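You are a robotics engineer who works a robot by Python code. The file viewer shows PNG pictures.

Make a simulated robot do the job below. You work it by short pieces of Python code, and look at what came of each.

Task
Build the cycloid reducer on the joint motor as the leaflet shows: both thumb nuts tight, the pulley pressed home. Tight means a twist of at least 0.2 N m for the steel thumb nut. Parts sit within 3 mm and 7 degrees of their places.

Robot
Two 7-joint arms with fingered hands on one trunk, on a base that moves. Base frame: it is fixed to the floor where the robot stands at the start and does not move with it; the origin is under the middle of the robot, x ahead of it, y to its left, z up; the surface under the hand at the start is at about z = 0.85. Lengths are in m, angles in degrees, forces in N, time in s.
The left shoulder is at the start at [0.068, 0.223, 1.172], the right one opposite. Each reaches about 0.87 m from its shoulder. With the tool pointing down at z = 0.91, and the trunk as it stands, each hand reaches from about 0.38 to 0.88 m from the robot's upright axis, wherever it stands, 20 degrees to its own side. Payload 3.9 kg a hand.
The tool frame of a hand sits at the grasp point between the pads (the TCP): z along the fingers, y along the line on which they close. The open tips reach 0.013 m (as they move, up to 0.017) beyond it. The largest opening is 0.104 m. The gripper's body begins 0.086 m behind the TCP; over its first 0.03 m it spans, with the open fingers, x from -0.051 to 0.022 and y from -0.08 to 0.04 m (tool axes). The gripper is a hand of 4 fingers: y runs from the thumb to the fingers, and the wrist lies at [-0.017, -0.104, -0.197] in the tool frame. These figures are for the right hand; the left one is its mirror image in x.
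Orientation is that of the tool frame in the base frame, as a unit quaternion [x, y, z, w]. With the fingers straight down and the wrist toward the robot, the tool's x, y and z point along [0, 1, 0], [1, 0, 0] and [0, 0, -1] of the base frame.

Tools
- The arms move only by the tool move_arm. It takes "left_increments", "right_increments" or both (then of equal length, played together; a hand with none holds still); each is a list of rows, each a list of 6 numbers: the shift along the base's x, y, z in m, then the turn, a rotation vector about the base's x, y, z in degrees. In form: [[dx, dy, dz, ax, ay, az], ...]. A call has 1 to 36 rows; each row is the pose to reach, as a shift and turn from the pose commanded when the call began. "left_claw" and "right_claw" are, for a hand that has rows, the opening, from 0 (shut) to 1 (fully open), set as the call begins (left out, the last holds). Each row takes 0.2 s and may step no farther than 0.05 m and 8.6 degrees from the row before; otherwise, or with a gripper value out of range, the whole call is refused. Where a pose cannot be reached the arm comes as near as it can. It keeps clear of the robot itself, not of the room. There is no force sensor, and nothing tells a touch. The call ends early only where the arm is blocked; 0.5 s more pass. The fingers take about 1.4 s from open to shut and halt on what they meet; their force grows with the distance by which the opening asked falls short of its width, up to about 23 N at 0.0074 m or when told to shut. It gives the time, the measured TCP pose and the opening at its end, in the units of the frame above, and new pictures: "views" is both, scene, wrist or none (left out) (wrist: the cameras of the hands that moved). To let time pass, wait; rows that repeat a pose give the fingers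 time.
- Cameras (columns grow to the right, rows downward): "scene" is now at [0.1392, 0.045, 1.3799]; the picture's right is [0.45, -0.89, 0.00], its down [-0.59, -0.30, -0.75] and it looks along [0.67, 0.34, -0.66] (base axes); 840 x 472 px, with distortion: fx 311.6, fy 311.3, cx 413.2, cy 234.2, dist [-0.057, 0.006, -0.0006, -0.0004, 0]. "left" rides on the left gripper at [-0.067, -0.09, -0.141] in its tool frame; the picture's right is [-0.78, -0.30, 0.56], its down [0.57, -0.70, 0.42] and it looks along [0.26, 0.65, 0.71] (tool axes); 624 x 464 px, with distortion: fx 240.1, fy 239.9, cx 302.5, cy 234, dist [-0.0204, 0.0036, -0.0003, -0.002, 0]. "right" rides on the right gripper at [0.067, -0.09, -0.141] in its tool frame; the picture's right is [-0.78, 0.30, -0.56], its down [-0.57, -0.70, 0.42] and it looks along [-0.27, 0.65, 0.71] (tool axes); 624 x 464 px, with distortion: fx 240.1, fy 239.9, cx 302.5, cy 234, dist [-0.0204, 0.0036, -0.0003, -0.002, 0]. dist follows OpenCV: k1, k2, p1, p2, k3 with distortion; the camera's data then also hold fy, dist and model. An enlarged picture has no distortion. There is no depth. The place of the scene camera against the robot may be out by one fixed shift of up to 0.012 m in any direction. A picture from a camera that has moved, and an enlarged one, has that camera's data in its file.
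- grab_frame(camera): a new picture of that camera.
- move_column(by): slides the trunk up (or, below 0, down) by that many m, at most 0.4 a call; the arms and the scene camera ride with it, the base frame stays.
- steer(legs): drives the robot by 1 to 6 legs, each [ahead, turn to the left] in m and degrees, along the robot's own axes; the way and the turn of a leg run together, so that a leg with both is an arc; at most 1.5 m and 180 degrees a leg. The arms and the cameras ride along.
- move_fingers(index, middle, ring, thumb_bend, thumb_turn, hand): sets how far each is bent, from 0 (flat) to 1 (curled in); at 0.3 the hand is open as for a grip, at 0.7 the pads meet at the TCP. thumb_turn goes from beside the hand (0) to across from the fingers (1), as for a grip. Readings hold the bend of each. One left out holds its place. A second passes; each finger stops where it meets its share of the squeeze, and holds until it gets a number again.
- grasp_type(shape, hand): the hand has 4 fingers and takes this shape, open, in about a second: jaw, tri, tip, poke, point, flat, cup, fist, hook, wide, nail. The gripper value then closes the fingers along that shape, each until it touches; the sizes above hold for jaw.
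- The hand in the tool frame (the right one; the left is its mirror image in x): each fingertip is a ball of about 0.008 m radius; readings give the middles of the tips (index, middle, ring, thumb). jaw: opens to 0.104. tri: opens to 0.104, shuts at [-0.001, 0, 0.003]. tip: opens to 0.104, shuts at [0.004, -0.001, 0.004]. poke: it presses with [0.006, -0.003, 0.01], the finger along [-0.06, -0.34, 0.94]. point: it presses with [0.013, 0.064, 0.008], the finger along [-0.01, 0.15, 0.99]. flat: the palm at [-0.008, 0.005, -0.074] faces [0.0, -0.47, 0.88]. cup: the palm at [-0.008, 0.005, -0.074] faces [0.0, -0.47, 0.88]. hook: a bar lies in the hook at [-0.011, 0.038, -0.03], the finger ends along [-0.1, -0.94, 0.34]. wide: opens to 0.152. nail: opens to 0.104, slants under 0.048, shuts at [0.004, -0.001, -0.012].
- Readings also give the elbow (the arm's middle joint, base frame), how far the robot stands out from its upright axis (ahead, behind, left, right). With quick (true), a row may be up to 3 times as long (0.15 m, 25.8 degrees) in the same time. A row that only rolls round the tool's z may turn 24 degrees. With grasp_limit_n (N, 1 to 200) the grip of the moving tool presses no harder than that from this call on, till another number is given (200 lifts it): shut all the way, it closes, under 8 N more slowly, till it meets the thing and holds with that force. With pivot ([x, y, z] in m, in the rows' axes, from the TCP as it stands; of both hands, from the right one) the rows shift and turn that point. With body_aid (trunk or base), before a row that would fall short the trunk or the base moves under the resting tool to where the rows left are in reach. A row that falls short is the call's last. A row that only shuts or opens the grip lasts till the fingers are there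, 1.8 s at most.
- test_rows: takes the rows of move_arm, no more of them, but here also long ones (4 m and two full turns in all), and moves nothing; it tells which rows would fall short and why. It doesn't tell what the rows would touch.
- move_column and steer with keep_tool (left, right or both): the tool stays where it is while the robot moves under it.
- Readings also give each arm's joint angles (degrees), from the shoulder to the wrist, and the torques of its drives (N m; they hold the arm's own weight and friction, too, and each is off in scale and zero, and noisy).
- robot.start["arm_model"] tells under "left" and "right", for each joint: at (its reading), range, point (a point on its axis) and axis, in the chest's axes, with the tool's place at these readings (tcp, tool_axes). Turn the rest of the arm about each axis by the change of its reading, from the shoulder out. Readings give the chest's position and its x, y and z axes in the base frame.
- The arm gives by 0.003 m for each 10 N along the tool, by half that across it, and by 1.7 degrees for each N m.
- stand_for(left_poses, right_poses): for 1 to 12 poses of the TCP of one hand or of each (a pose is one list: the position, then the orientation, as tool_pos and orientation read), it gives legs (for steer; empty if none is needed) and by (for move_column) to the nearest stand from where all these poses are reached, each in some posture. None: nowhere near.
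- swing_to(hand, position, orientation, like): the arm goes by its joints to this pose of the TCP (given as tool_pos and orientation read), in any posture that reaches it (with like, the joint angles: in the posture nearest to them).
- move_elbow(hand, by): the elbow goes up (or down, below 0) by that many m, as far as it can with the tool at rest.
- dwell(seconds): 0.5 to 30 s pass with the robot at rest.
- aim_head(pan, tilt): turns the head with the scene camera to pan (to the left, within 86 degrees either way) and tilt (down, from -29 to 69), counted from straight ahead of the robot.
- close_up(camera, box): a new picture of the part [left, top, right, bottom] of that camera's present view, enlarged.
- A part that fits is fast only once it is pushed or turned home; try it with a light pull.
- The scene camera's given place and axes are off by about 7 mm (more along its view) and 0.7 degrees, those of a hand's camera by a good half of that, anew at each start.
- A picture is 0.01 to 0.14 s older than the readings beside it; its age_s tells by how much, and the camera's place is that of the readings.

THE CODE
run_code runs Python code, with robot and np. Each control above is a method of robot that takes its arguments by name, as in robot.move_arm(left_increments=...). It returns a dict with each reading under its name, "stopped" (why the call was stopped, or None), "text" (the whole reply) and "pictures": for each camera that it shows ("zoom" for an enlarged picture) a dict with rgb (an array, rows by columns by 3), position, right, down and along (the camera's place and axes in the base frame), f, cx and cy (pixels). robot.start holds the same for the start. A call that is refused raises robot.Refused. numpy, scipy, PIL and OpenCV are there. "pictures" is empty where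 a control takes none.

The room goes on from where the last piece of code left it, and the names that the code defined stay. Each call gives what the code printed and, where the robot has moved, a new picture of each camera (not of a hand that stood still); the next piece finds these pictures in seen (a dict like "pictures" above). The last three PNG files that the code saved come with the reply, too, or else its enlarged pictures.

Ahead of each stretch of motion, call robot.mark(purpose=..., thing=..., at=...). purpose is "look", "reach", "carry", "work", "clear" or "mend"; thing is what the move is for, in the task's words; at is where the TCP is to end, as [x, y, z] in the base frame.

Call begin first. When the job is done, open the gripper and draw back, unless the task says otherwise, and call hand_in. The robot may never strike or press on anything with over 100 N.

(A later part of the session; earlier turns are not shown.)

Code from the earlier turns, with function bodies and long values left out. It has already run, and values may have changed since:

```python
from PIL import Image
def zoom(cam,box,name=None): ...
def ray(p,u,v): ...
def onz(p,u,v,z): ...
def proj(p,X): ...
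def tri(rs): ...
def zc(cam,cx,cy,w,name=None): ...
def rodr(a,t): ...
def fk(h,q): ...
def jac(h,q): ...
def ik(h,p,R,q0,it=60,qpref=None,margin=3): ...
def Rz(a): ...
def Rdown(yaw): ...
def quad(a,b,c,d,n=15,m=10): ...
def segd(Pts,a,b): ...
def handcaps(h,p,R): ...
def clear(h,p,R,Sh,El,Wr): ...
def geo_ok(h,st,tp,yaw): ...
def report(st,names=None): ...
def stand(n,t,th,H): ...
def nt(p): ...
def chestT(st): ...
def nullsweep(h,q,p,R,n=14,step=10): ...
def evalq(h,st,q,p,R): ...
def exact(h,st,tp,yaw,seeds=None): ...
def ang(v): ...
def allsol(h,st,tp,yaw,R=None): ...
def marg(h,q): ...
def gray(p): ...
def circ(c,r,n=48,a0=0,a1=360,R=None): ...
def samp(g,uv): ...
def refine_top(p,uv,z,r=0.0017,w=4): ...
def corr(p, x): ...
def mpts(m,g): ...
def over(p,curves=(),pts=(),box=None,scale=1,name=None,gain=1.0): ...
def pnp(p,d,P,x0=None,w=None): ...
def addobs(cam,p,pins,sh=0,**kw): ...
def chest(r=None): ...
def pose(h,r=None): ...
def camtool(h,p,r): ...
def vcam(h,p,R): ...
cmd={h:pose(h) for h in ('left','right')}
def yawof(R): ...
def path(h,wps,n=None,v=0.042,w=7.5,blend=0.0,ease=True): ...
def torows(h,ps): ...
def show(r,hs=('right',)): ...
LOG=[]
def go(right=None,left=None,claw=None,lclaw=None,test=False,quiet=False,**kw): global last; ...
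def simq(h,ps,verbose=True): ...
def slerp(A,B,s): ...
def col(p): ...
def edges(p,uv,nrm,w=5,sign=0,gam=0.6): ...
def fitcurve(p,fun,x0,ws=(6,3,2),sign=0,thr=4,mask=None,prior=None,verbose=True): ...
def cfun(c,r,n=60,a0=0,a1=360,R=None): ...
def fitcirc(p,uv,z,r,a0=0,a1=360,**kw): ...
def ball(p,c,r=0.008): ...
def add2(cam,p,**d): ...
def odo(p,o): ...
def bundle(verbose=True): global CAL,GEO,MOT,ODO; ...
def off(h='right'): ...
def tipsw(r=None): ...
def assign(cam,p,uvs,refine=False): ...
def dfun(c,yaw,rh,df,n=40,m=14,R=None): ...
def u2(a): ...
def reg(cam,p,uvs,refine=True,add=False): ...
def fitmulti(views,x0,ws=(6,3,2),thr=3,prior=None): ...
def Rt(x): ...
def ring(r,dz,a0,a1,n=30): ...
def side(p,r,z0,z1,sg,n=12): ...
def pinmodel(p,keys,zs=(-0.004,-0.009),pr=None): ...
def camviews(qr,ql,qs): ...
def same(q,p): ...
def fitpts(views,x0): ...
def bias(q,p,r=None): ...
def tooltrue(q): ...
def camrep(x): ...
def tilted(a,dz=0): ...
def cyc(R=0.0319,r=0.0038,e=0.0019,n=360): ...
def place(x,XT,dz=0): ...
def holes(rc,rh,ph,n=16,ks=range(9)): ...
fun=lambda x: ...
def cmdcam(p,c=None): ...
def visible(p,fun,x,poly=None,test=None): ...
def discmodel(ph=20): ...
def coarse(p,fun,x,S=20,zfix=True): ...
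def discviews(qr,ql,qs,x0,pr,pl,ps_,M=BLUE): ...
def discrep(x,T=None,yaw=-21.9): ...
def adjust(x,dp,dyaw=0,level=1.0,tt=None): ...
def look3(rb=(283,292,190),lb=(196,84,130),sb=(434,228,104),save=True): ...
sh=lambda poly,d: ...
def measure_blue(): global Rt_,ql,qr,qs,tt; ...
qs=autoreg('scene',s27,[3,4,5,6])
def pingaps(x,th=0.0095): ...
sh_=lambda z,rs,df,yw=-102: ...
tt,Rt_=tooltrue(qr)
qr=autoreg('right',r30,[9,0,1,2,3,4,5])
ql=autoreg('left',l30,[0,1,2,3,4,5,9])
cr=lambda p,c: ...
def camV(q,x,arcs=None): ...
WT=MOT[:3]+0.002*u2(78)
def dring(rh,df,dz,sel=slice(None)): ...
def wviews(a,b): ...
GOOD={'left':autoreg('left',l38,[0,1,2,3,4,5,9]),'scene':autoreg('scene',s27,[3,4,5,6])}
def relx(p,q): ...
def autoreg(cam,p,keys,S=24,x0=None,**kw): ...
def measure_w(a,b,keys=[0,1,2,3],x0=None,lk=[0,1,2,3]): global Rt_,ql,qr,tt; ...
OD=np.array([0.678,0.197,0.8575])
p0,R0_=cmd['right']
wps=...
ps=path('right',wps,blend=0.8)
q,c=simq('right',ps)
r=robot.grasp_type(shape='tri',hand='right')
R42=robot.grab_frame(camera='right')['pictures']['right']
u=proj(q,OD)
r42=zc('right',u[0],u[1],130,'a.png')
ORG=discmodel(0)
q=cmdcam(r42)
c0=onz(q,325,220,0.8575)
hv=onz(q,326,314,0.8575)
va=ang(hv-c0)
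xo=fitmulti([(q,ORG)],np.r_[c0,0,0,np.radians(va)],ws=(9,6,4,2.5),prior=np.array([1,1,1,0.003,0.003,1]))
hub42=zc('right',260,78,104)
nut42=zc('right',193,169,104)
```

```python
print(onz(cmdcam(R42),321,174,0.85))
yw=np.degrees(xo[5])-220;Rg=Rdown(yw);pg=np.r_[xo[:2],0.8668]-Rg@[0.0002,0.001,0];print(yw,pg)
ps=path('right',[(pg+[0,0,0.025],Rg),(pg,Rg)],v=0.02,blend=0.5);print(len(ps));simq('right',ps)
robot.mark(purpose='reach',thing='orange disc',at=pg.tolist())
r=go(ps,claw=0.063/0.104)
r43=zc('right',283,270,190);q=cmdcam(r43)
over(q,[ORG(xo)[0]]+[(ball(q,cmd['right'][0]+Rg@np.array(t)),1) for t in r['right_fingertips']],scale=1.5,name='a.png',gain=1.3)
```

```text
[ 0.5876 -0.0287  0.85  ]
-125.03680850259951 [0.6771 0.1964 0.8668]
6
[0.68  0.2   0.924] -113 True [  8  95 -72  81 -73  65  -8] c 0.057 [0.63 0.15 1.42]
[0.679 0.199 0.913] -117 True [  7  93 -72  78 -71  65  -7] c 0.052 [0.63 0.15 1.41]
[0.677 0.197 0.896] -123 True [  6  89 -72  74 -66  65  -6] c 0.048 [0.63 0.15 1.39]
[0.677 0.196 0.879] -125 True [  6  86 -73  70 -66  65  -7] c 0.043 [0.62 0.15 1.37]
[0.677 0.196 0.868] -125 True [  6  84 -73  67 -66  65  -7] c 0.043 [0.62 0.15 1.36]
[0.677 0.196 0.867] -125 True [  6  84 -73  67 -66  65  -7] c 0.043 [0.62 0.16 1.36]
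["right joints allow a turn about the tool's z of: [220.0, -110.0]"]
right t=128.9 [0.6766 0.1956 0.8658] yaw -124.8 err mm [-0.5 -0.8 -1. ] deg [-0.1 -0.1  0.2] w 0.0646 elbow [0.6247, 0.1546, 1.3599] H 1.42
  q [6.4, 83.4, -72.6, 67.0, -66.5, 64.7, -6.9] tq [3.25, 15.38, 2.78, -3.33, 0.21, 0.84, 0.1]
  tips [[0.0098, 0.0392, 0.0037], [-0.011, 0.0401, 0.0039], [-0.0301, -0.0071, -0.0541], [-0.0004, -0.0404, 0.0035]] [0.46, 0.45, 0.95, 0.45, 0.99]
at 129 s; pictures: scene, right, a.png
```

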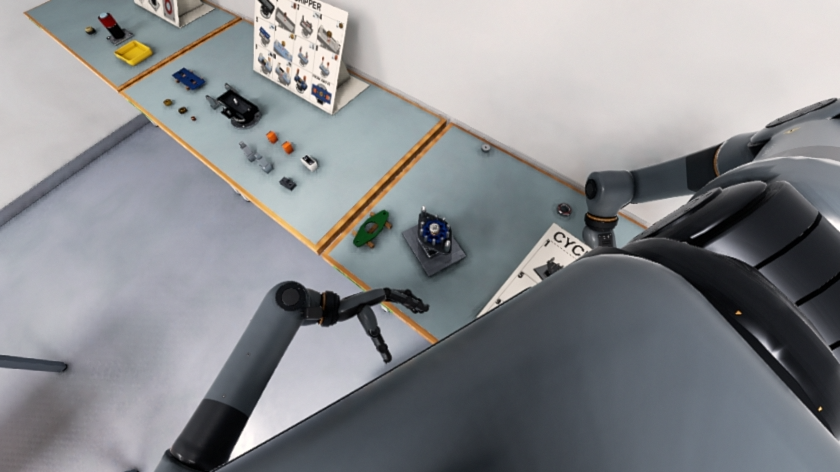

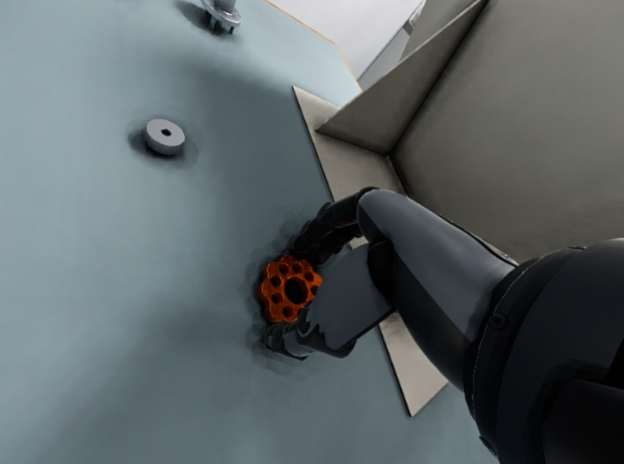

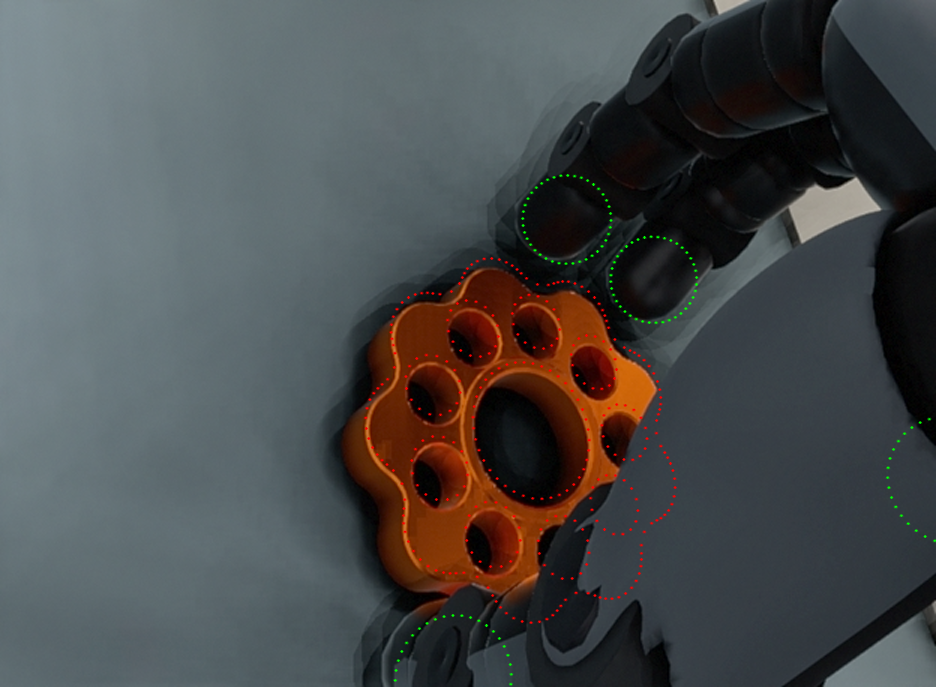

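```python
PR=[(200,120),(430,200),(430,265),(380,330),(345,385),(200,385)]
def intool(p,x0,poly=PR,ws=(9,6,4,2.5),prior=np.array([1,1,1,0.01,0.01,1])):
    q=cmdcam(p);M=visible(q,ORG,x0,poly);x=coarse(q,M,x0,S=14);x=fitmulti([(q,M)],x,ws=ws,prior=prior)
    t,R=cmd['right'];print('in tool',(R.T@(x[:3]-t)*1000).round(2),'tilt',np.degrees(x[3:5]).round(2),'valley-yaw',(np.degrees(x[5])-yawof(R)-20+20)%40-20+0)
    over(q,[M(x)[0]],scale=1.5,name='a.png',gain=1.3);return x
xo2=intool(r43,xo);print(xo2[:3],np.degrees(xo2[5]))
hub43=zc('right',222,30,104,'b.png');c43=cmd['right']
for r_,c_ in LOG:
    if abs(r_['right_grip_width']-0.055)<0.012 and c_['right'][0][2]<0.9: print(r_['time'],c_['right'][0],r_['right_tool_pos'],r_['right_grip_width'],r_['right_fingertips'])
```

```text
fit [(229, 0.43)] sd [0.25 0.11 0.38 5.22 4.66 2.84]
in tool [-0.8   0.17  7.64] tilt [ 0.1  -0.04] valley-yaw -0.44614038406683676
[0.6763 0.1967 0.8592] 94.51705111333362
65.3 [0.7162 0.4471 0.876 ] [0.7153, 0.448, 0.8744] 0.0632 [[0.0099, 0.0386, 0.0039], [-0.0112, 0.0384, 0.0031], [-0.0304, -0.0069, -0.0532], [-0.0002, -0.0402, 0.0038]]
66.4 [0.7154 0.4477 0.8632] [0.715, 0.4492, 0.8641] 0.0633 [[0.0099, 0.0386, 0.0039], [-0.0108, 0.0396, 0.0043], [-0.0304, -0.0069, -0.0532], [-0.0002, -0.0402, 0.0038]]
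67.5 [0.7154 0.4477 0.8632] [0.7152, 0.4491, 0.8641] 0.0493 [[0.0104, 0.0314, 0.0034], [-0.0109, 0.0313, 0.0029], [-0.0299, -0.0069, -0.0553], [0.0006, -0.0342, 0.0036]]
68.6 [0.7154 0.4477 0.8792] [0.7139, 0.4508, 0.8799] 0.0479 [[0.0104, 0.0314, 0.0034], [-0.0112, 0.0316, 0.0046], [-0.0299, -0.0057, -0.0629], [0.0006, -0.0342, 0.0036]]
128.9 [0.6771 0.1964 0.8668] [0.6766, 0.1956, 0.8658] 0.0646 [[0.0098, 0.0392, 0.0037], [-0.011, 0.0401, 0.0039], [-0.0301, -0.0071, -0.0541], [-0.0004, -0.0404, 0.0035]]
at 129 s; pictures: a.png, b.png
```

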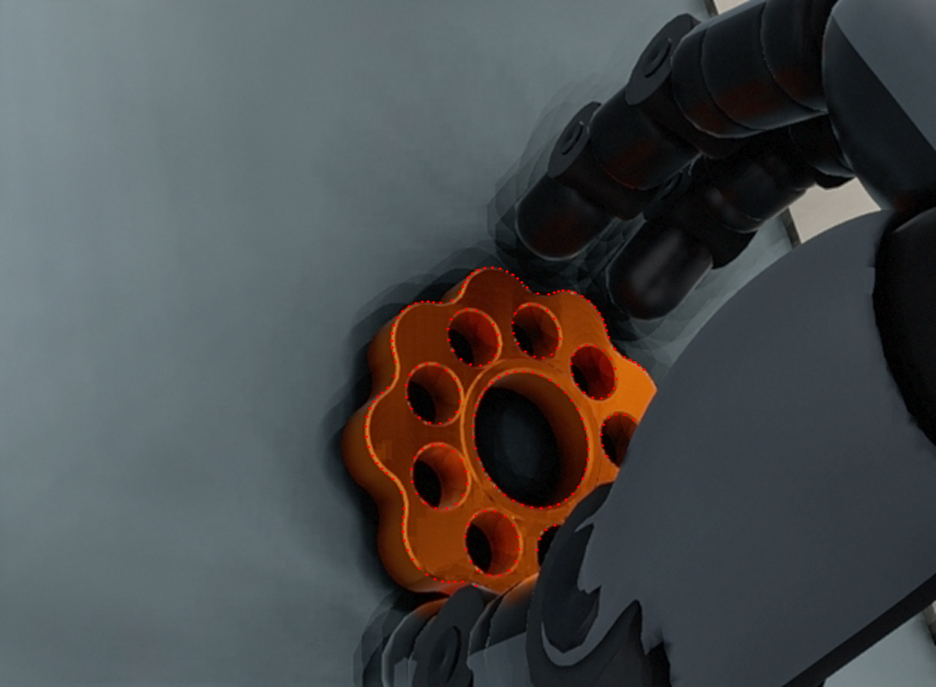

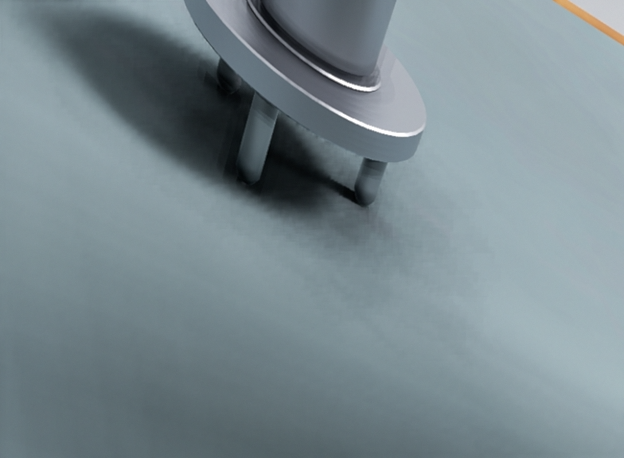

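```python
p,R=cmd['right'];pg=p+R@np.array([-0.0007,0.0004,0.0030]);Rg=Rz(-0.3)@R
robot.mark(purpose='reach',thing='orange disc',at=pg.tolist())
r=go([(pg,Rg)]*2)
r44=zc('right',283,270,190);x=intool(r44,xo2)
r=go([(pg,Rg)],claw=0.0,grasp_limit_n=5)
robot.mark(purpose='carry',thing='orange disc',at=(pg+[0,0,0.016]).tolist())
r=go([(pg+[0,0,z],Rg) for z in (0.003,0.009,0.016)])
r45=zc('right',283,270,190);x[2]+=0.016;xo3=intool(r45,x,prior=np.array([1,1,1,0.05,0.05,1]))
```

```text
["right joints allow a turn about the tool's z of: [220.0, -110.0]"]
right t=129.4 [0.6753 0.1961 0.8637] yaw -125.4 err mm [-1.  -0.3 -0.1] deg [-0.2  0.2 -0. ] w 0.0646 elbow [0.6187, 0.1559, 1.3571] H 1.42
  q [6.4, 82.7, -72.6, 66.2, -66.3, 64.8, -6.8] tq [3.4, 15.87, 2.4, -2.95, 0.15, 0.79, 0.14]
  tips [[0.0098, 0.0392, 0.0037], [-0.011, 0.0401, 0.0039], [-0.0301, -0.0071, -0.0541], [-0.0004, -0.0404, 0.0035]] [0.46, 0.45, 0.95, 0.45, 0.99]
fit [(213, 0.39)] sd [0.33 0.12 0.47 5.88 5.87 3.41]
in tool [-0.72  1.91  6.63] tilt [-0.72 -0.3 ] valley-yaw -0.018053703482991068
["right joints allow a turn about the tool's z of: [220.0, -110.0]"]
right t=130.9 [0.6754 0.1959 0.8638] yaw -125.4 err mm [-0.9 -0.5  0. ] deg [-0.1  0.  -0. ] w 0.0475 elbow [0.6187, 0.1559, 1.3571] H 1.42
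  q [6.4, 82.7, -72.6, 66.2, -66.3, 64.7, -6.8] tq [3.1, 15.92, 2.72, -2.23, 0.43, 0.8, 0.15]
  tips [[0.0095, 0.0307, 0.0043], [-0.011, 0.0308, 0.0038], [-0.0304, -0.0071, -0.0589], [0.0002, -0.0338, 0.0029]] [0.52, 0.52, 0.98, 0.5, 1.0]
["right joints allow a turn about the tool's z of: [220.0, -110.0]"]
right t=132.0 [0.6769 0.1962 0.8793] yaw -125.4 err mm [ 0.6 -0.2 -0.5] deg [-0.1  0.  -0. ] w 0.0475 elbow [0.6231, 0.1514, 1.3749] H 1.42
  q [5.9, 85.8, -72.1, 69.6, -65.8, 64.8, -6.2] tq [2.08, 15.32, 2.89, -2.78, 0.4, 0.94, 0.02]
  tips [[0.0095, 0.0307, 0.0043], [-0.011, 0.0308, 0.0038], [-0.0299, -0.0051, -0.0624], [0.0002, -0.0338, 0.0029]] [0.52, 0.52, 1.0, 0.51, 1.0]
fit [(221, 0.5)] sd [0.33 0.14 0.48 5.75 6.46 3.45]
in tool [-0.62  1.16  6.96] tilt [-1.37 -0.63] valley-yaw -1.1792668361105143
at 132 s; pictures: scene, right, a.png
```

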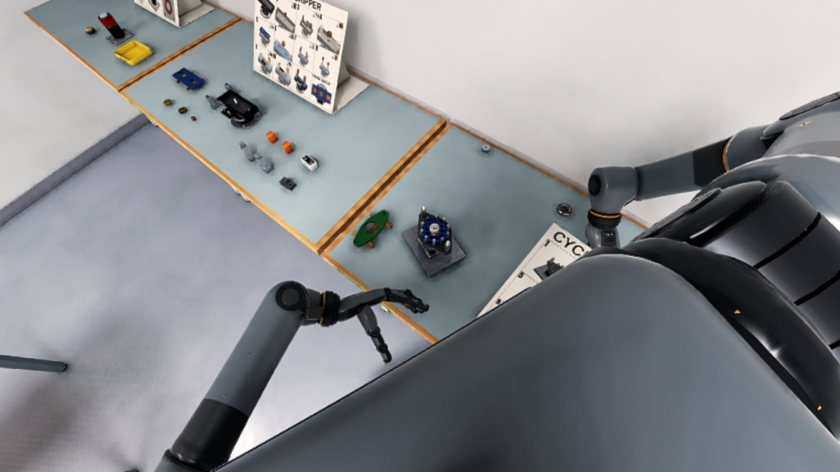

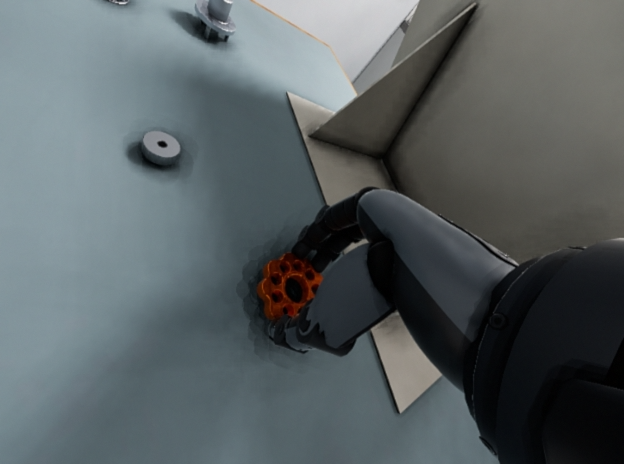

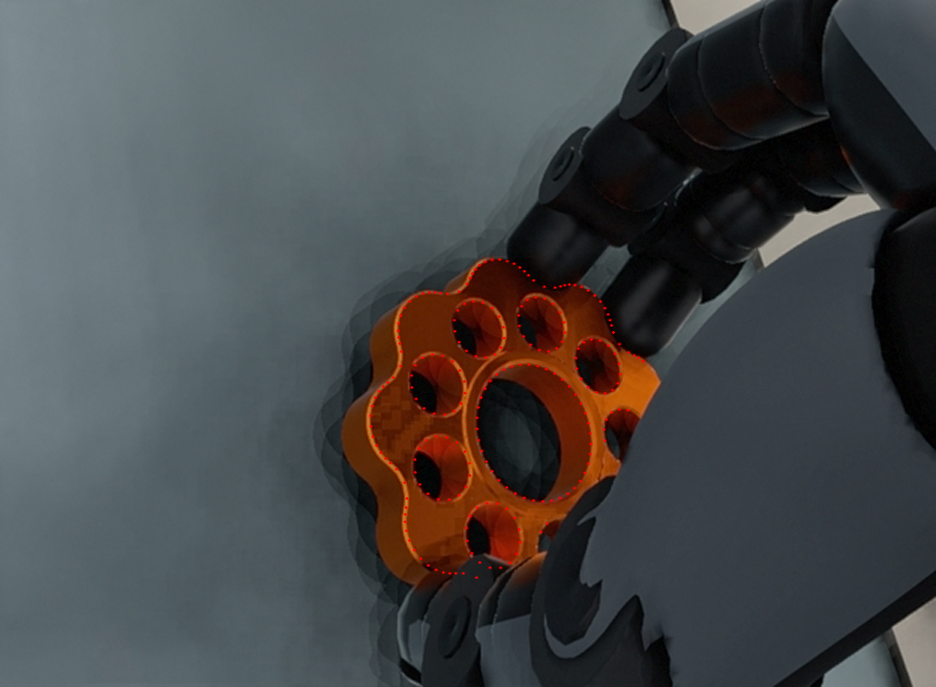

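```python
p,R=cmd['right'];Rp=Rdown(-20.7)
pt=WT+[0,0,0.006+0.0095]-Rp@np.array([-0.0004,0.0008,0.0065])+np.array([0.0007,-0.001,0.001]);print(pt)
wps=[(p+[0.004,0.01,0.05],Rdown(-122)),([0.675,0.34,1.0],Rdown(-82)),([0.56,0.47,1.01],Rdown(-40)),(np.r_[pt[:2],1.003],Rp),(pt,Rp)]
ps=path('right',wps,v=0.03,w=6,blend=1.2);print(len(ps))
q,c=simq('right',ps,verbose=False);print(q,c);print(np.array([a for a,b in ps[-8:]]))
robot.mark(purpose='carry',thing='orange disc',at=pt.tolist())
if c>0.035 and len(ps)<=36:
    r=go(ps)
    r46,l46,s46=look3()
```

```text
[0.4395 0.5036 0.9696]
25
[  45.1076   56.9811  -73.9265  102.2715 -131.0939  102.717   -22.8545] 0.042863964734522975
[[0.5516 0.4716 1.0094]
 [0.5241 0.48   1.0079]
 [0.496  0.4878 1.0063]
 [0.468  0.4956 1.0047]
 [0.4442 0.5022 0.9987]
 [0.4395 0.5036 0.978 ]
 [0.4395 0.5036 0.9704]
 [0.4395 0.5036 0.9696]]
["right joints allow a turn about the tool's z of: [260.0, -130.0]"]
right t=137.2 [0.4367 0.5044 0.9708] yaw -21.0 err mm [-2.8  0.8  1.2] deg [ 0.   0.  -0.3] w 0.0477 elbow [0.5759, 0.3381, 1.3202] H 1.4169
  q [47.2, 56.8, -75.7, 102.2, -129.4, 102.5, -21.8] tq [11.05, 7.02, 6.75, 2.0, 0.46, 0.67, 0.13]
  tips [[0.0095, 0.0307, 0.0043], [-0.011, 0.0308, 0.0038], [-0.0299, -0.0051, -0.0624], [0.0002, -0.0338, 0.0029]] [0.52, 0.52, 1.0, 0.51, 1.0]
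at 137 s; pictures: scene, right, a.png, b.png, c.png
```

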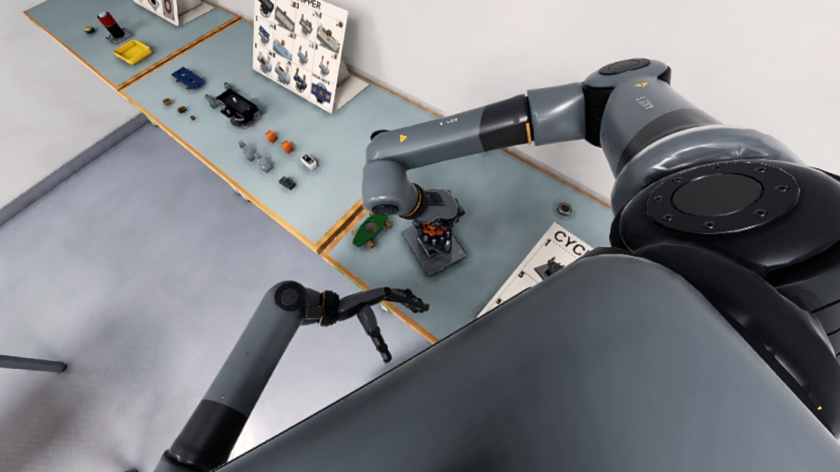

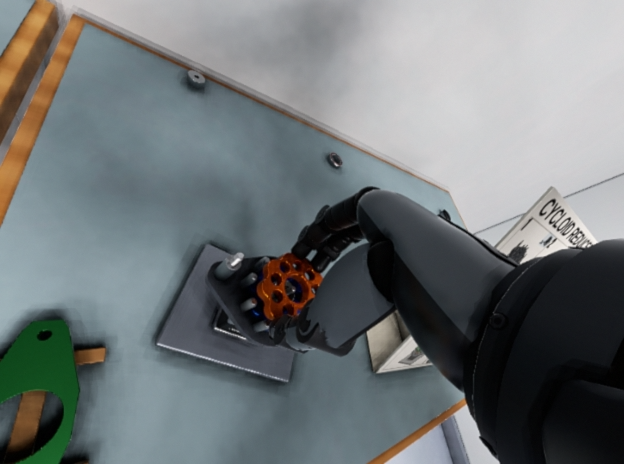

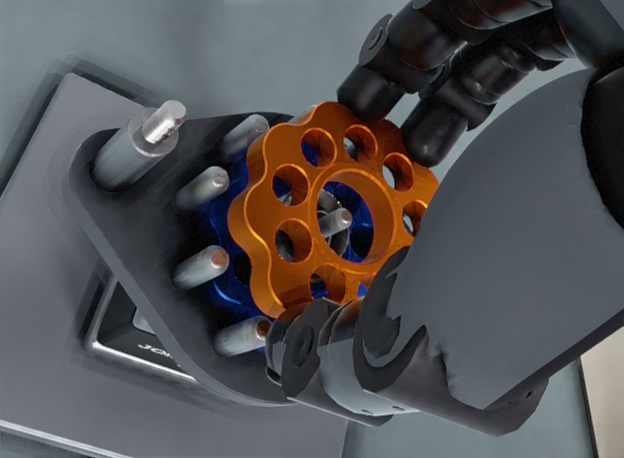

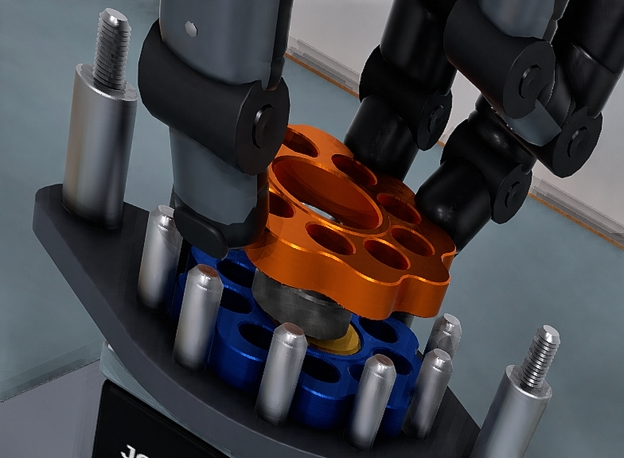

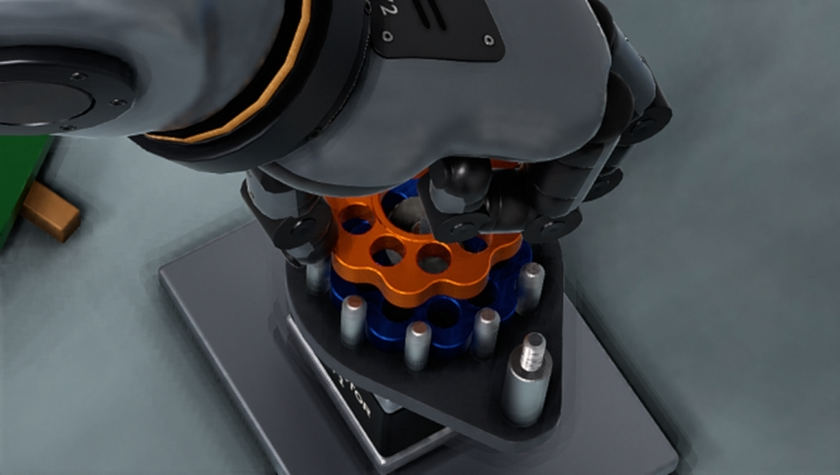

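```python
P=mpts(MOT,GEO)
for nm,p in (('right',cmdcam(r46)),('left',corr(l46,CAL['left'])),('scene',corr(s46,CAL['scene']))):
    print(nm,{k:proj(p,v).round().astype(int).tolist() for k,v in P.items()})
```

```text
right {'p0': [217, 189], 'p1': [216, 271], 'p2': [262, 343], 'p3': [332, 369], 'p4': [392, 342], 'p5': [421, 281], 'p6': [414, 210], 'p7': [376, 152], 'p8': [319, 123], 'p9': [259, 135], 'pilot': [344, 228], 'sL': [173, 122], 'sR': [532, 292], 'tL': [151, 143], 'tR': [497, 301]}
left {'p0': [189, 172], 'p1': [165, 204], 'p2': [204, 263], 'p3': [289, 322], 'p4': [380, 354], 'p5': [439, 349], 'p6': [449, 313], 'p7': [412, 263], 'p8': [342, 212], 'p9': [258, 177], 'pilot': [328, 225], 'sL': [113, 7], 'sR': [547, 324], 'tL': [105, 74], 'tR': [526, 375]}
scene {'p0': [372, 145], 'p1': [327, 189], 'p2': [320, 249], 'p3': [355, 302], 'p4': [420, 328], 'p5': [488, 315], 'p6': [533, 270], 'p7': [537, 209], 'p8': [501, 158], 'p9': [438, 134], 'pilot': [431, 213], 'sL': [337, 52], 'sR': [536, 339], 'tL': [336, 78], 'tR': [531, 362]}
at 137 s; pictures: none, as the robot has not moved
```

```python
PRo=[(235,120),(335,100),(420,170),(435,200),(385,260),(360,295),(265,315),(220,220)]
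PLo=[[(290,120),(345,140),(415,190),(405,215),(420,240),(460,250),(450,300),(330,270),(270,235),(272,160)]]
PSo=[[(335,200),(380,190),(420,215),(440,245),(520,240),(490,290),(410,300),(335,262)]]
def measure_o(a,b,c,x0,kr=[0,1],kl=[2,3,4,5],ks=[3,4,5,6],pr=PRo,pl=PLo,ps_=PSo,draw=True):
    global qr,ql,qs,tt,Rt_
    qr=autoreg('right',a,kr);ql=autoreg('left',b,kl,S=10,x0=relx(b,GOOD['left']));qs=autoreg('scene',c,ks,S=16,x0=CAL['scene'])
    tt,Rt_=tooltrue(qr);print('tool true - cmd',((tt-cmd['right'][0])*1000).round(1))
    if x0 is None: x0=np.r_[tt+Rt_@odt,0,0,np.radians(yawof(Rt_)+18.8)]
    V=discviews(qr,ql,qs,x0,pr,pl,ps_,M=ORG);x=fitmulti(V,x0,ws=(8,5,3,2),thr=2,prior=np.array([1,1,1,0.05,0.05,1]))
    discrep(x,WT,-1.86);print('in tool',(Rt_.T@(x[:3]-tt)*1000).round(2))
    if draw:
        for q,nm in ((qr,'a.png'),(ql,'b.png'),(qs,'c.png')):
            over(q,[v[1](x)[0] for v in V if v[0] is q]+[(pinmodel(q,k,(-0.004,-0.009))[0],1) for k in [kr if q is qr else kl if q is ql else ks]],scale=1.5,name=nm,gain=1.3)
    return x
odt=np.array([-0.0006,0.0011,0.0069])
xo4=measure_o(r46,l46,s46,None)
```

```text
code55:26: RuntimeWarning: invalid value encountered in sqrt
  e=e*np.sqrt(1-k*k)-dh*k*np.sign(d@dh)
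Traceback (most recent call last):
  File "code107", line 9, in autoreg
    return _ar(cam,p,keys,S=S,x0=x0,**kw)
  File "code58", line 18, in autoreg
    q=corr(p,x0);X,T=pinmodel(q,keys,zs);g=gray(p)**0.6
                     ~~~~~~~~^^^^^^^^^^^
  File "code58", line 13, in pinmodel
    a,b=side(p,pr or PR,zs[0],zs[1],sg,5)(np.r_[c,0,0]);X.append(a);T.append(b)
        ~~~~~~~~~~~~~~~~~~~~~~~~~~~~~~~~~^^^^^^^^^^^^^^
  File "code55", line 26, in f
    e=e*np.sqrt(1-k*k)-dh*k*np.sign(d@dh)
      ~^~~~~~~~~~~~~~~
ValueError: operands could not be broadcast together with shapes (3,) (6,2)
at 137 s; pictures: none, as the robot has not moved
```

```python
PRd=PR; PR=0.0035
xo4=measure_o(r46,l46,s46,None)
```

```text
right shift [ 7. -9.] dx [-1.5  2.1  0.2 -0.4 -0.3  0.4] n 60 med 0.33
left shift [-1.  0.] dx [-1.4 -0.7 -0.4  0.5  1.2  3.2] n 120 med 0.17
scene shift [ 0. -2.] dx [ 0.1  0.3  0.5 -0.5  0.  -0.6] n 120 med 0.29
tool true - cmd [-3.3  0.2 -0.8]
fit [(196, 0.73), (184, 0.82), (121, 0.69)] sd [0.05 0.04 0.05 3.21 2.28 2.51]
centre-target [-3.2   0.07 17.27] tilt [-0.05 -0.07] yaw err 0.14
in tool [ 0.2  -0.07  4.92]
at 137 s; pictures: a.png, b.png, c.png
```

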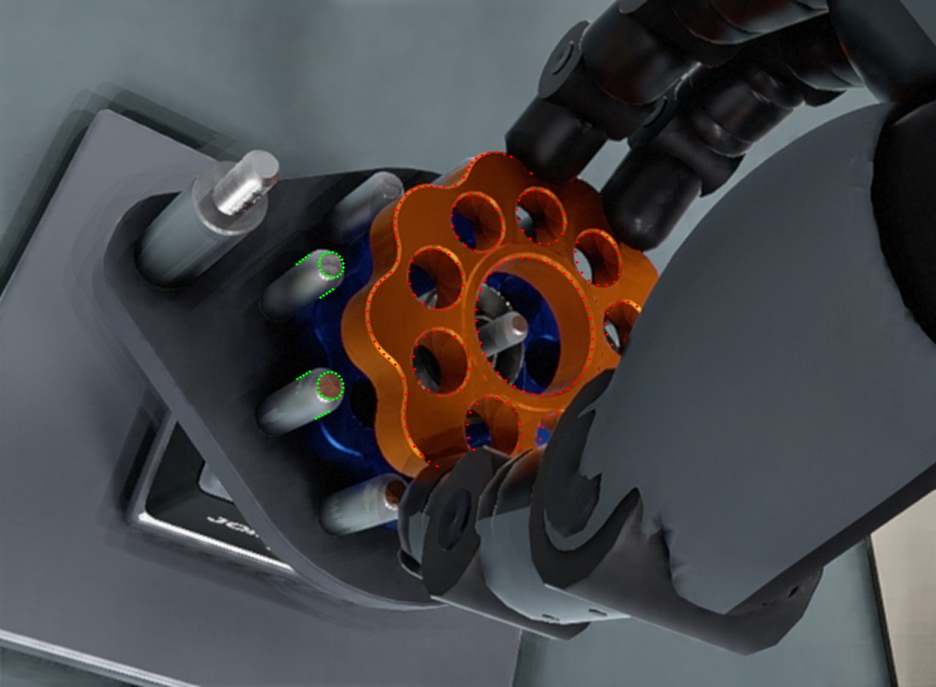

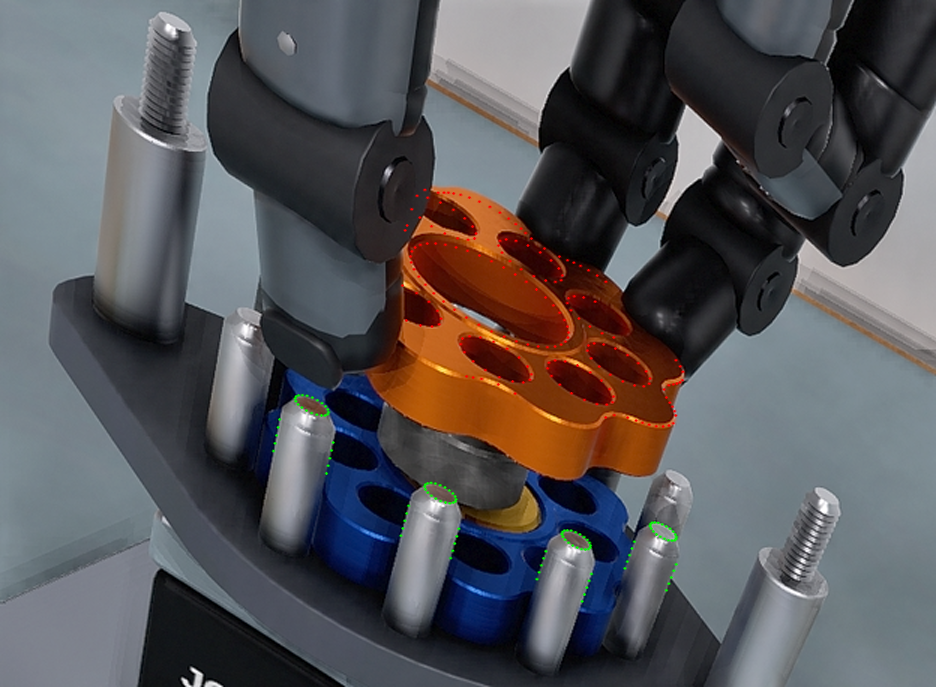

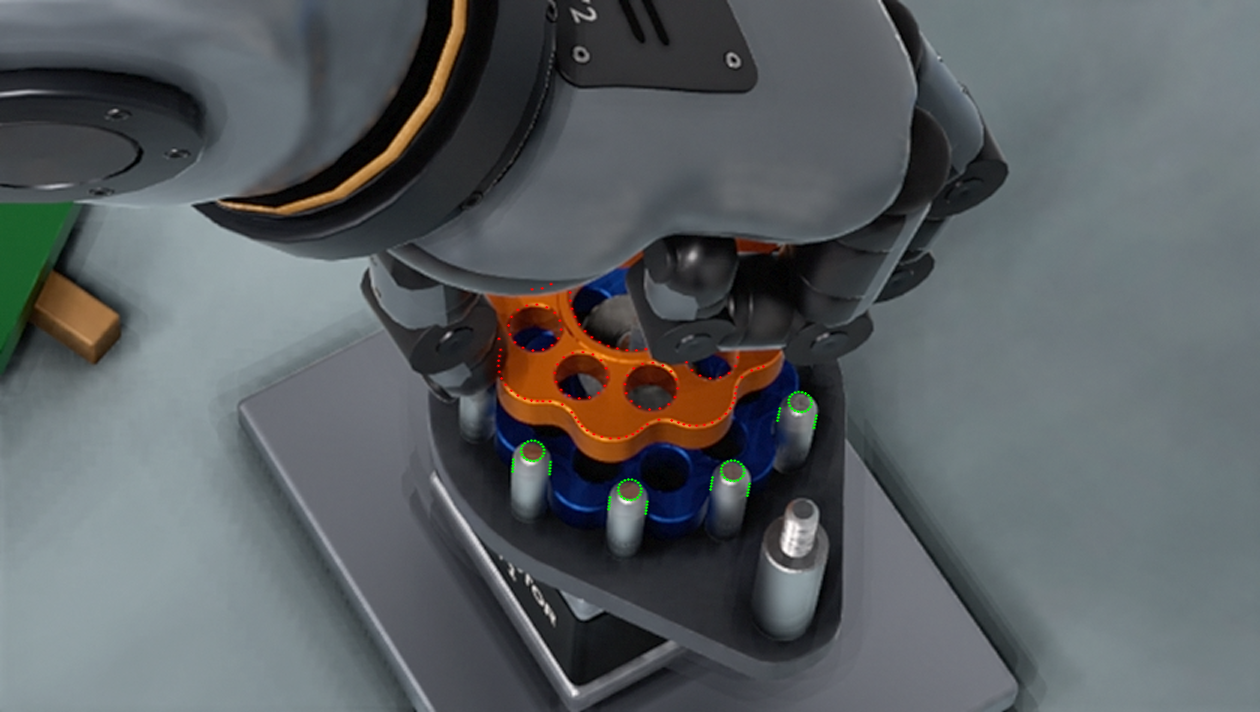

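```python
odt=np.array([0.0002,-0.0001,0.005])
p,R=cmd['right'];p1=p+np.array([0.0028,-0.0001,-0.0072])
robot.mark(purpose='carry',thing='orange disc',at=p1.tolist())
r=go([(p+[0.002,0,-0.002],R),(p+[0.0028,-0.0001,-0.0055],R),(p1,R)])
r47,l47,s47=look3(save=False)
PLo2=[[(a-3,b+22) for a,b in PLo[0]]];PSo2=[[(a+3,b+5) for a,b in PSo[0]]]
xo5=measure_o(r47,l47,s47,None,pl=PLo2,ps_=PSo2);print(pingaps(xo5))
```

```text
["right joints allow a turn about the tool's z of: [260.0, -80.0]"]
right t=138.1 [0.4413 0.5058 0.9632] yaw -21.0 err mm [-1.   2.3  0.8] deg [-0.1 -0.1 -0.3] w 0.0477 elbow [0.5761, 0.335, 1.3183] H 1.4169
  q [46.7, 56.6, -76.1, 100.9, -129.9, 101.4, -22.3] tq [10.81, 5.89, 6.54, 1.92, 0.42, 0.71, 0.1]
  tips [[0.0095, 0.0307, 0.0043], [-0.011, 0.0308, 0.0038], [-0.0299, -0.0051, -0.0624], [0.0012, -0.034, 0.0033]] [0.52, 0.52, 1.0, 0.51, 1.0]
right shift [ 7. -1.] dx [-1.8  0.5  1.2 -0.3 -0.   0.7] n 60 med 0.36
left shift [1. 0.] dx [-1.3 -0.7 -0.7  0.4  1.6  1.8] n 106 med 0.22
scene shift [ 0. -2.] dx [ 0.1  0.2  1.2 -0.5  0.   0.2] n 120 med 0.27
tool true - cmd [-2.   0.9 -1.5]
fit [(193, 0.76), (194, 0.62), (112, 0.9)] sd [0.05 0.04 0.04 3.05 2.17 2.41]
centre-target [0.91 1.02 9.57] tilt [ 0.49 -1.44] yaw err 0.44
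in tool [ 0.56 -0.21  4.71]
[(0, np.float64(14.38), np.float64(-0.0)), (1, np.float64(1.39), np.float64(-0.1)), (2, np.float64(2.57), np.float64(-0.4)), (3, np.float64(2.78), np.float64(-0.7)), (4, np.float64(2.88), np.float64(-0.7)), (5, np.float64(2.9), np.float64(-0.3)), (6, np.float64(5.96), np.float64(-0.0)), (7, np.float64(19.03), np.float64(-0.0)), (8, np.float64(33.54), np.float64(-0.0)), (9, np.float64(31.51), np.float64(-0.0))]
at 138 s; pictures: scene, right, a.png, b.png, c.png
```

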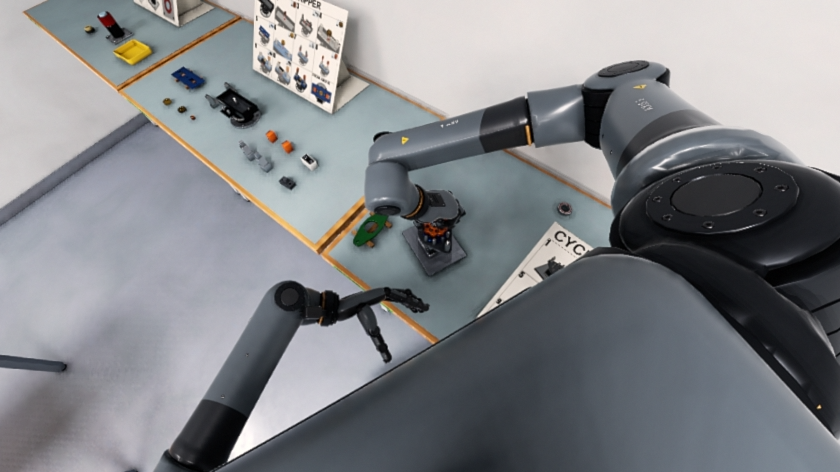

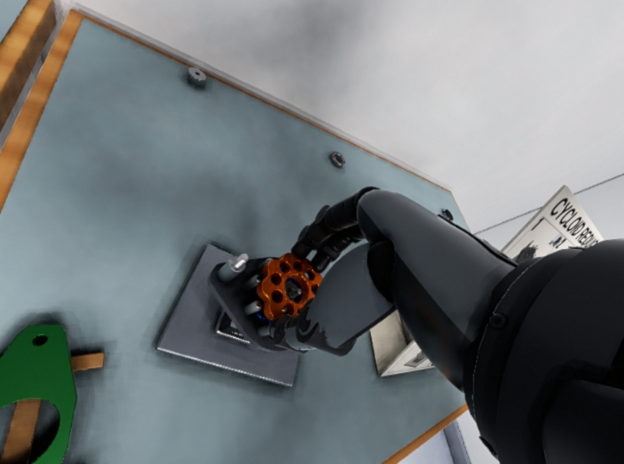

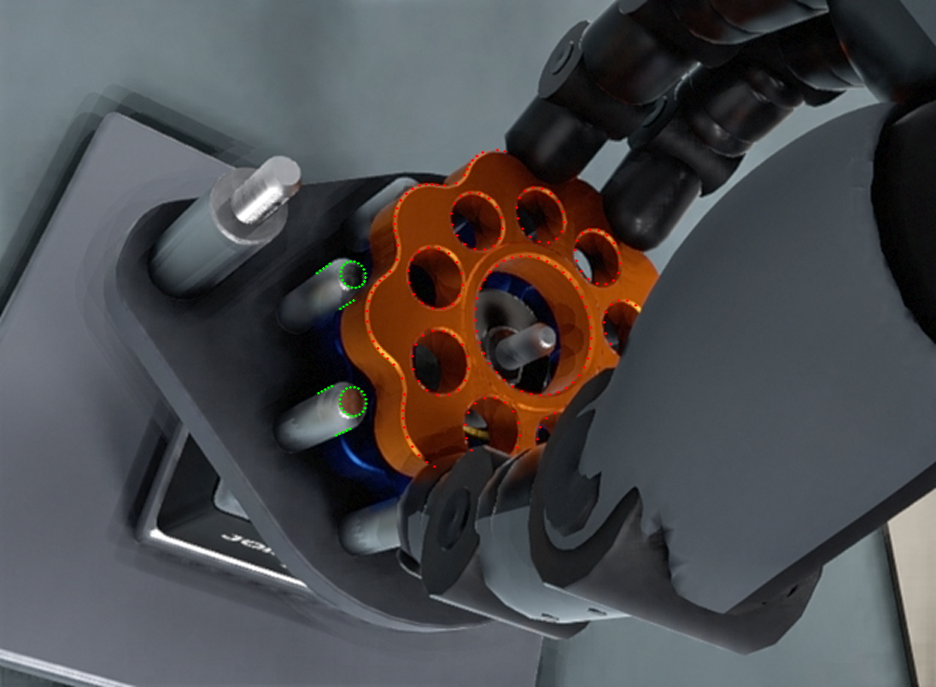

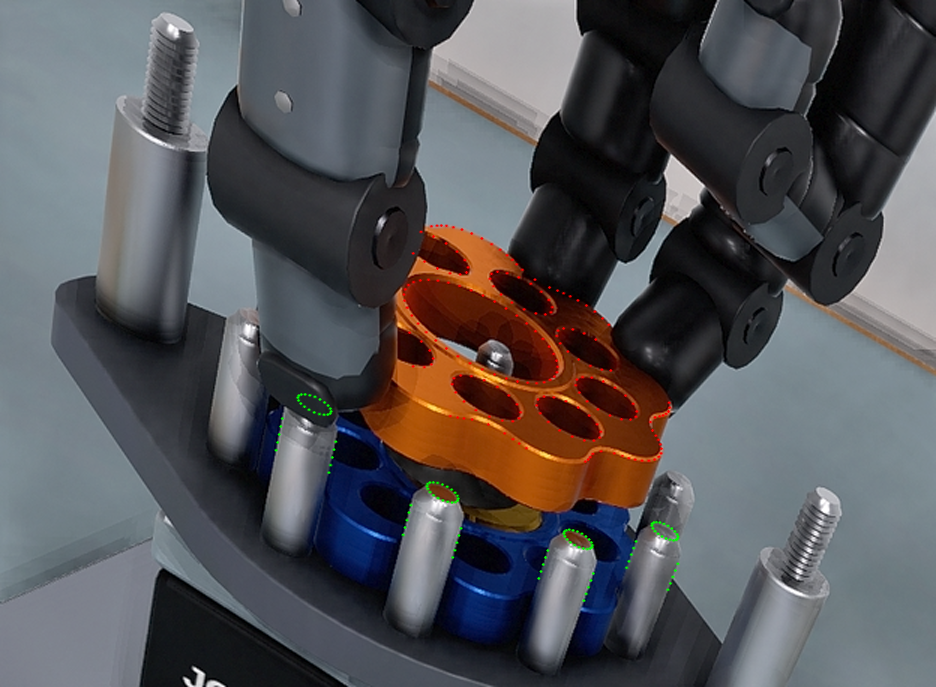

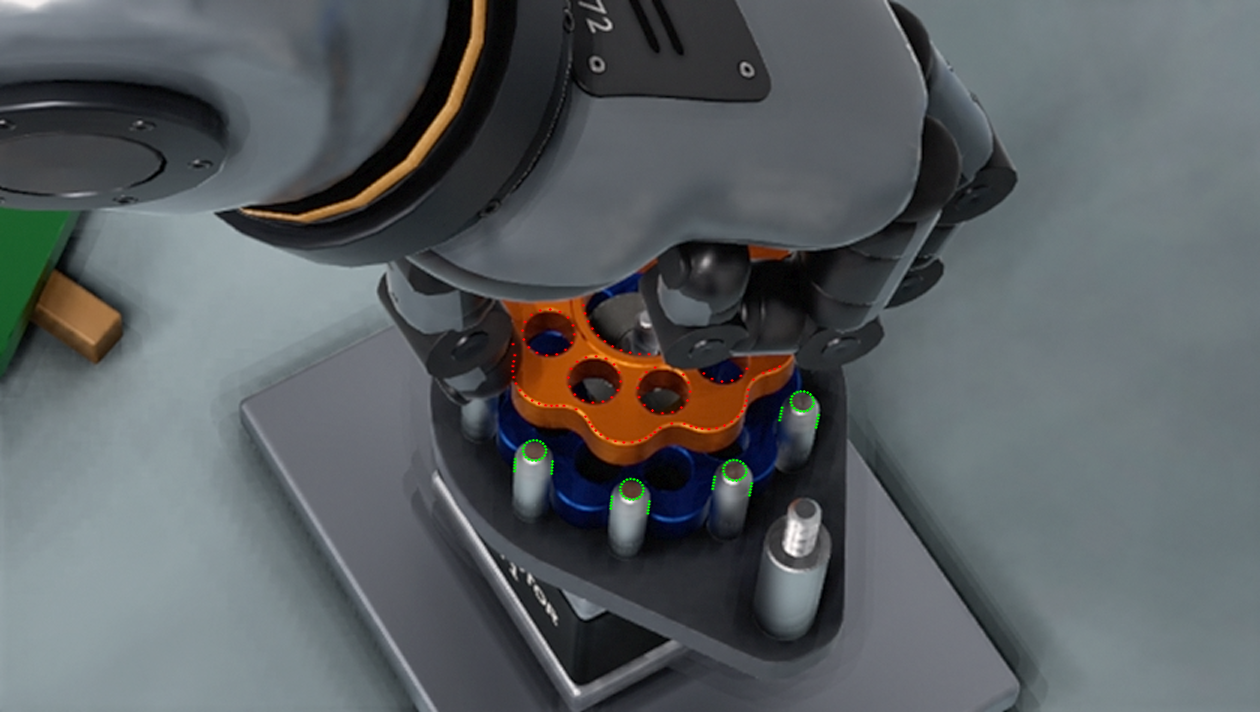

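```python
p,R=cmd['right'];p1=p+np.array([-0.0012,-0.0009,-0.0008])
robot.mark(purpose='carry',thing='orange disc',at=p1.tolist())
r=go([(p1,R),(p1,R)])
r48,l48,s48=look3(save=False)
xo6=measure_o(r48,l48,s48,None,kl=[3,4,5],pl=PLo2,ps_=PSo2);print([tuple(map(float,g)) for g in pingaps(xo6)])
```

```text
["right joints allow a turn about the tool's z of: [260.0, -80.0]"]
right t=138.9 [0.4402 0.5029 0.9602] yaw -20.4 err mm [-0.9  0.3 -1.4] deg [0.  0.  0.3] w 0.0475 elbow [0.5767, 0.3394, 1.3167] H 1.4169
  q [46.7, 56.7, -76.3, 101.2, -130.2, 101.3, -22.4] tq [11.05, 5.74, 6.57, 1.7, 0.39, 0.76, 0.14]
  tips [[0.0095, 0.0307, 0.0043], [-0.011, 0.0308, 0.0038], [-0.0299, -0.0051, -0.0624], [0.0005, -0.0341, 0.0026]] [0.52, 0.52, 1.0, 0.51, 1.0]
right shift [5. 2.] dx [-1.4 -0.2  1.1  0.1 -0.   0.7] n 60 med 0.34
left shift [0. 0.] dx [-1.3 -0.7 -0.6  0.1  0.8  3.3] n 90 med 0.22
scene shift [ 0. -2.] dx [ 0.1  0.2  0.9 -0.7 -0.   0. ] n 120 med 0.26
tool true - cmd [-1.5  0.9 -1.3]
fit [(193, 0.78), (187, 0.59), (119, 0.84)] sd [0.06 0.04 0.05 2.9  2.47 2.63]
centre-target [0.12 0.04 8.98] tilt [ 0.88 -1.29] yaw err 1.03
in tool [ 0.46 -0.22  4.71]
[(0.0, 1.29, -0.0), (1.0, 1.28, -0.4), (2.0, 1.23, -0.9), (3.0, 1.18, -1.2), (4.0, 1.22, -1.3), (5.0, 1.38, -1.1), (6.0, 1.61, -0.7), (7.0, 1.81, -0.2), (8.0, 8.05, -0.0), (9.0, 16.92, -0.0)]
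at 139 s; pictures: scene, a.png, b.png, c.png
```

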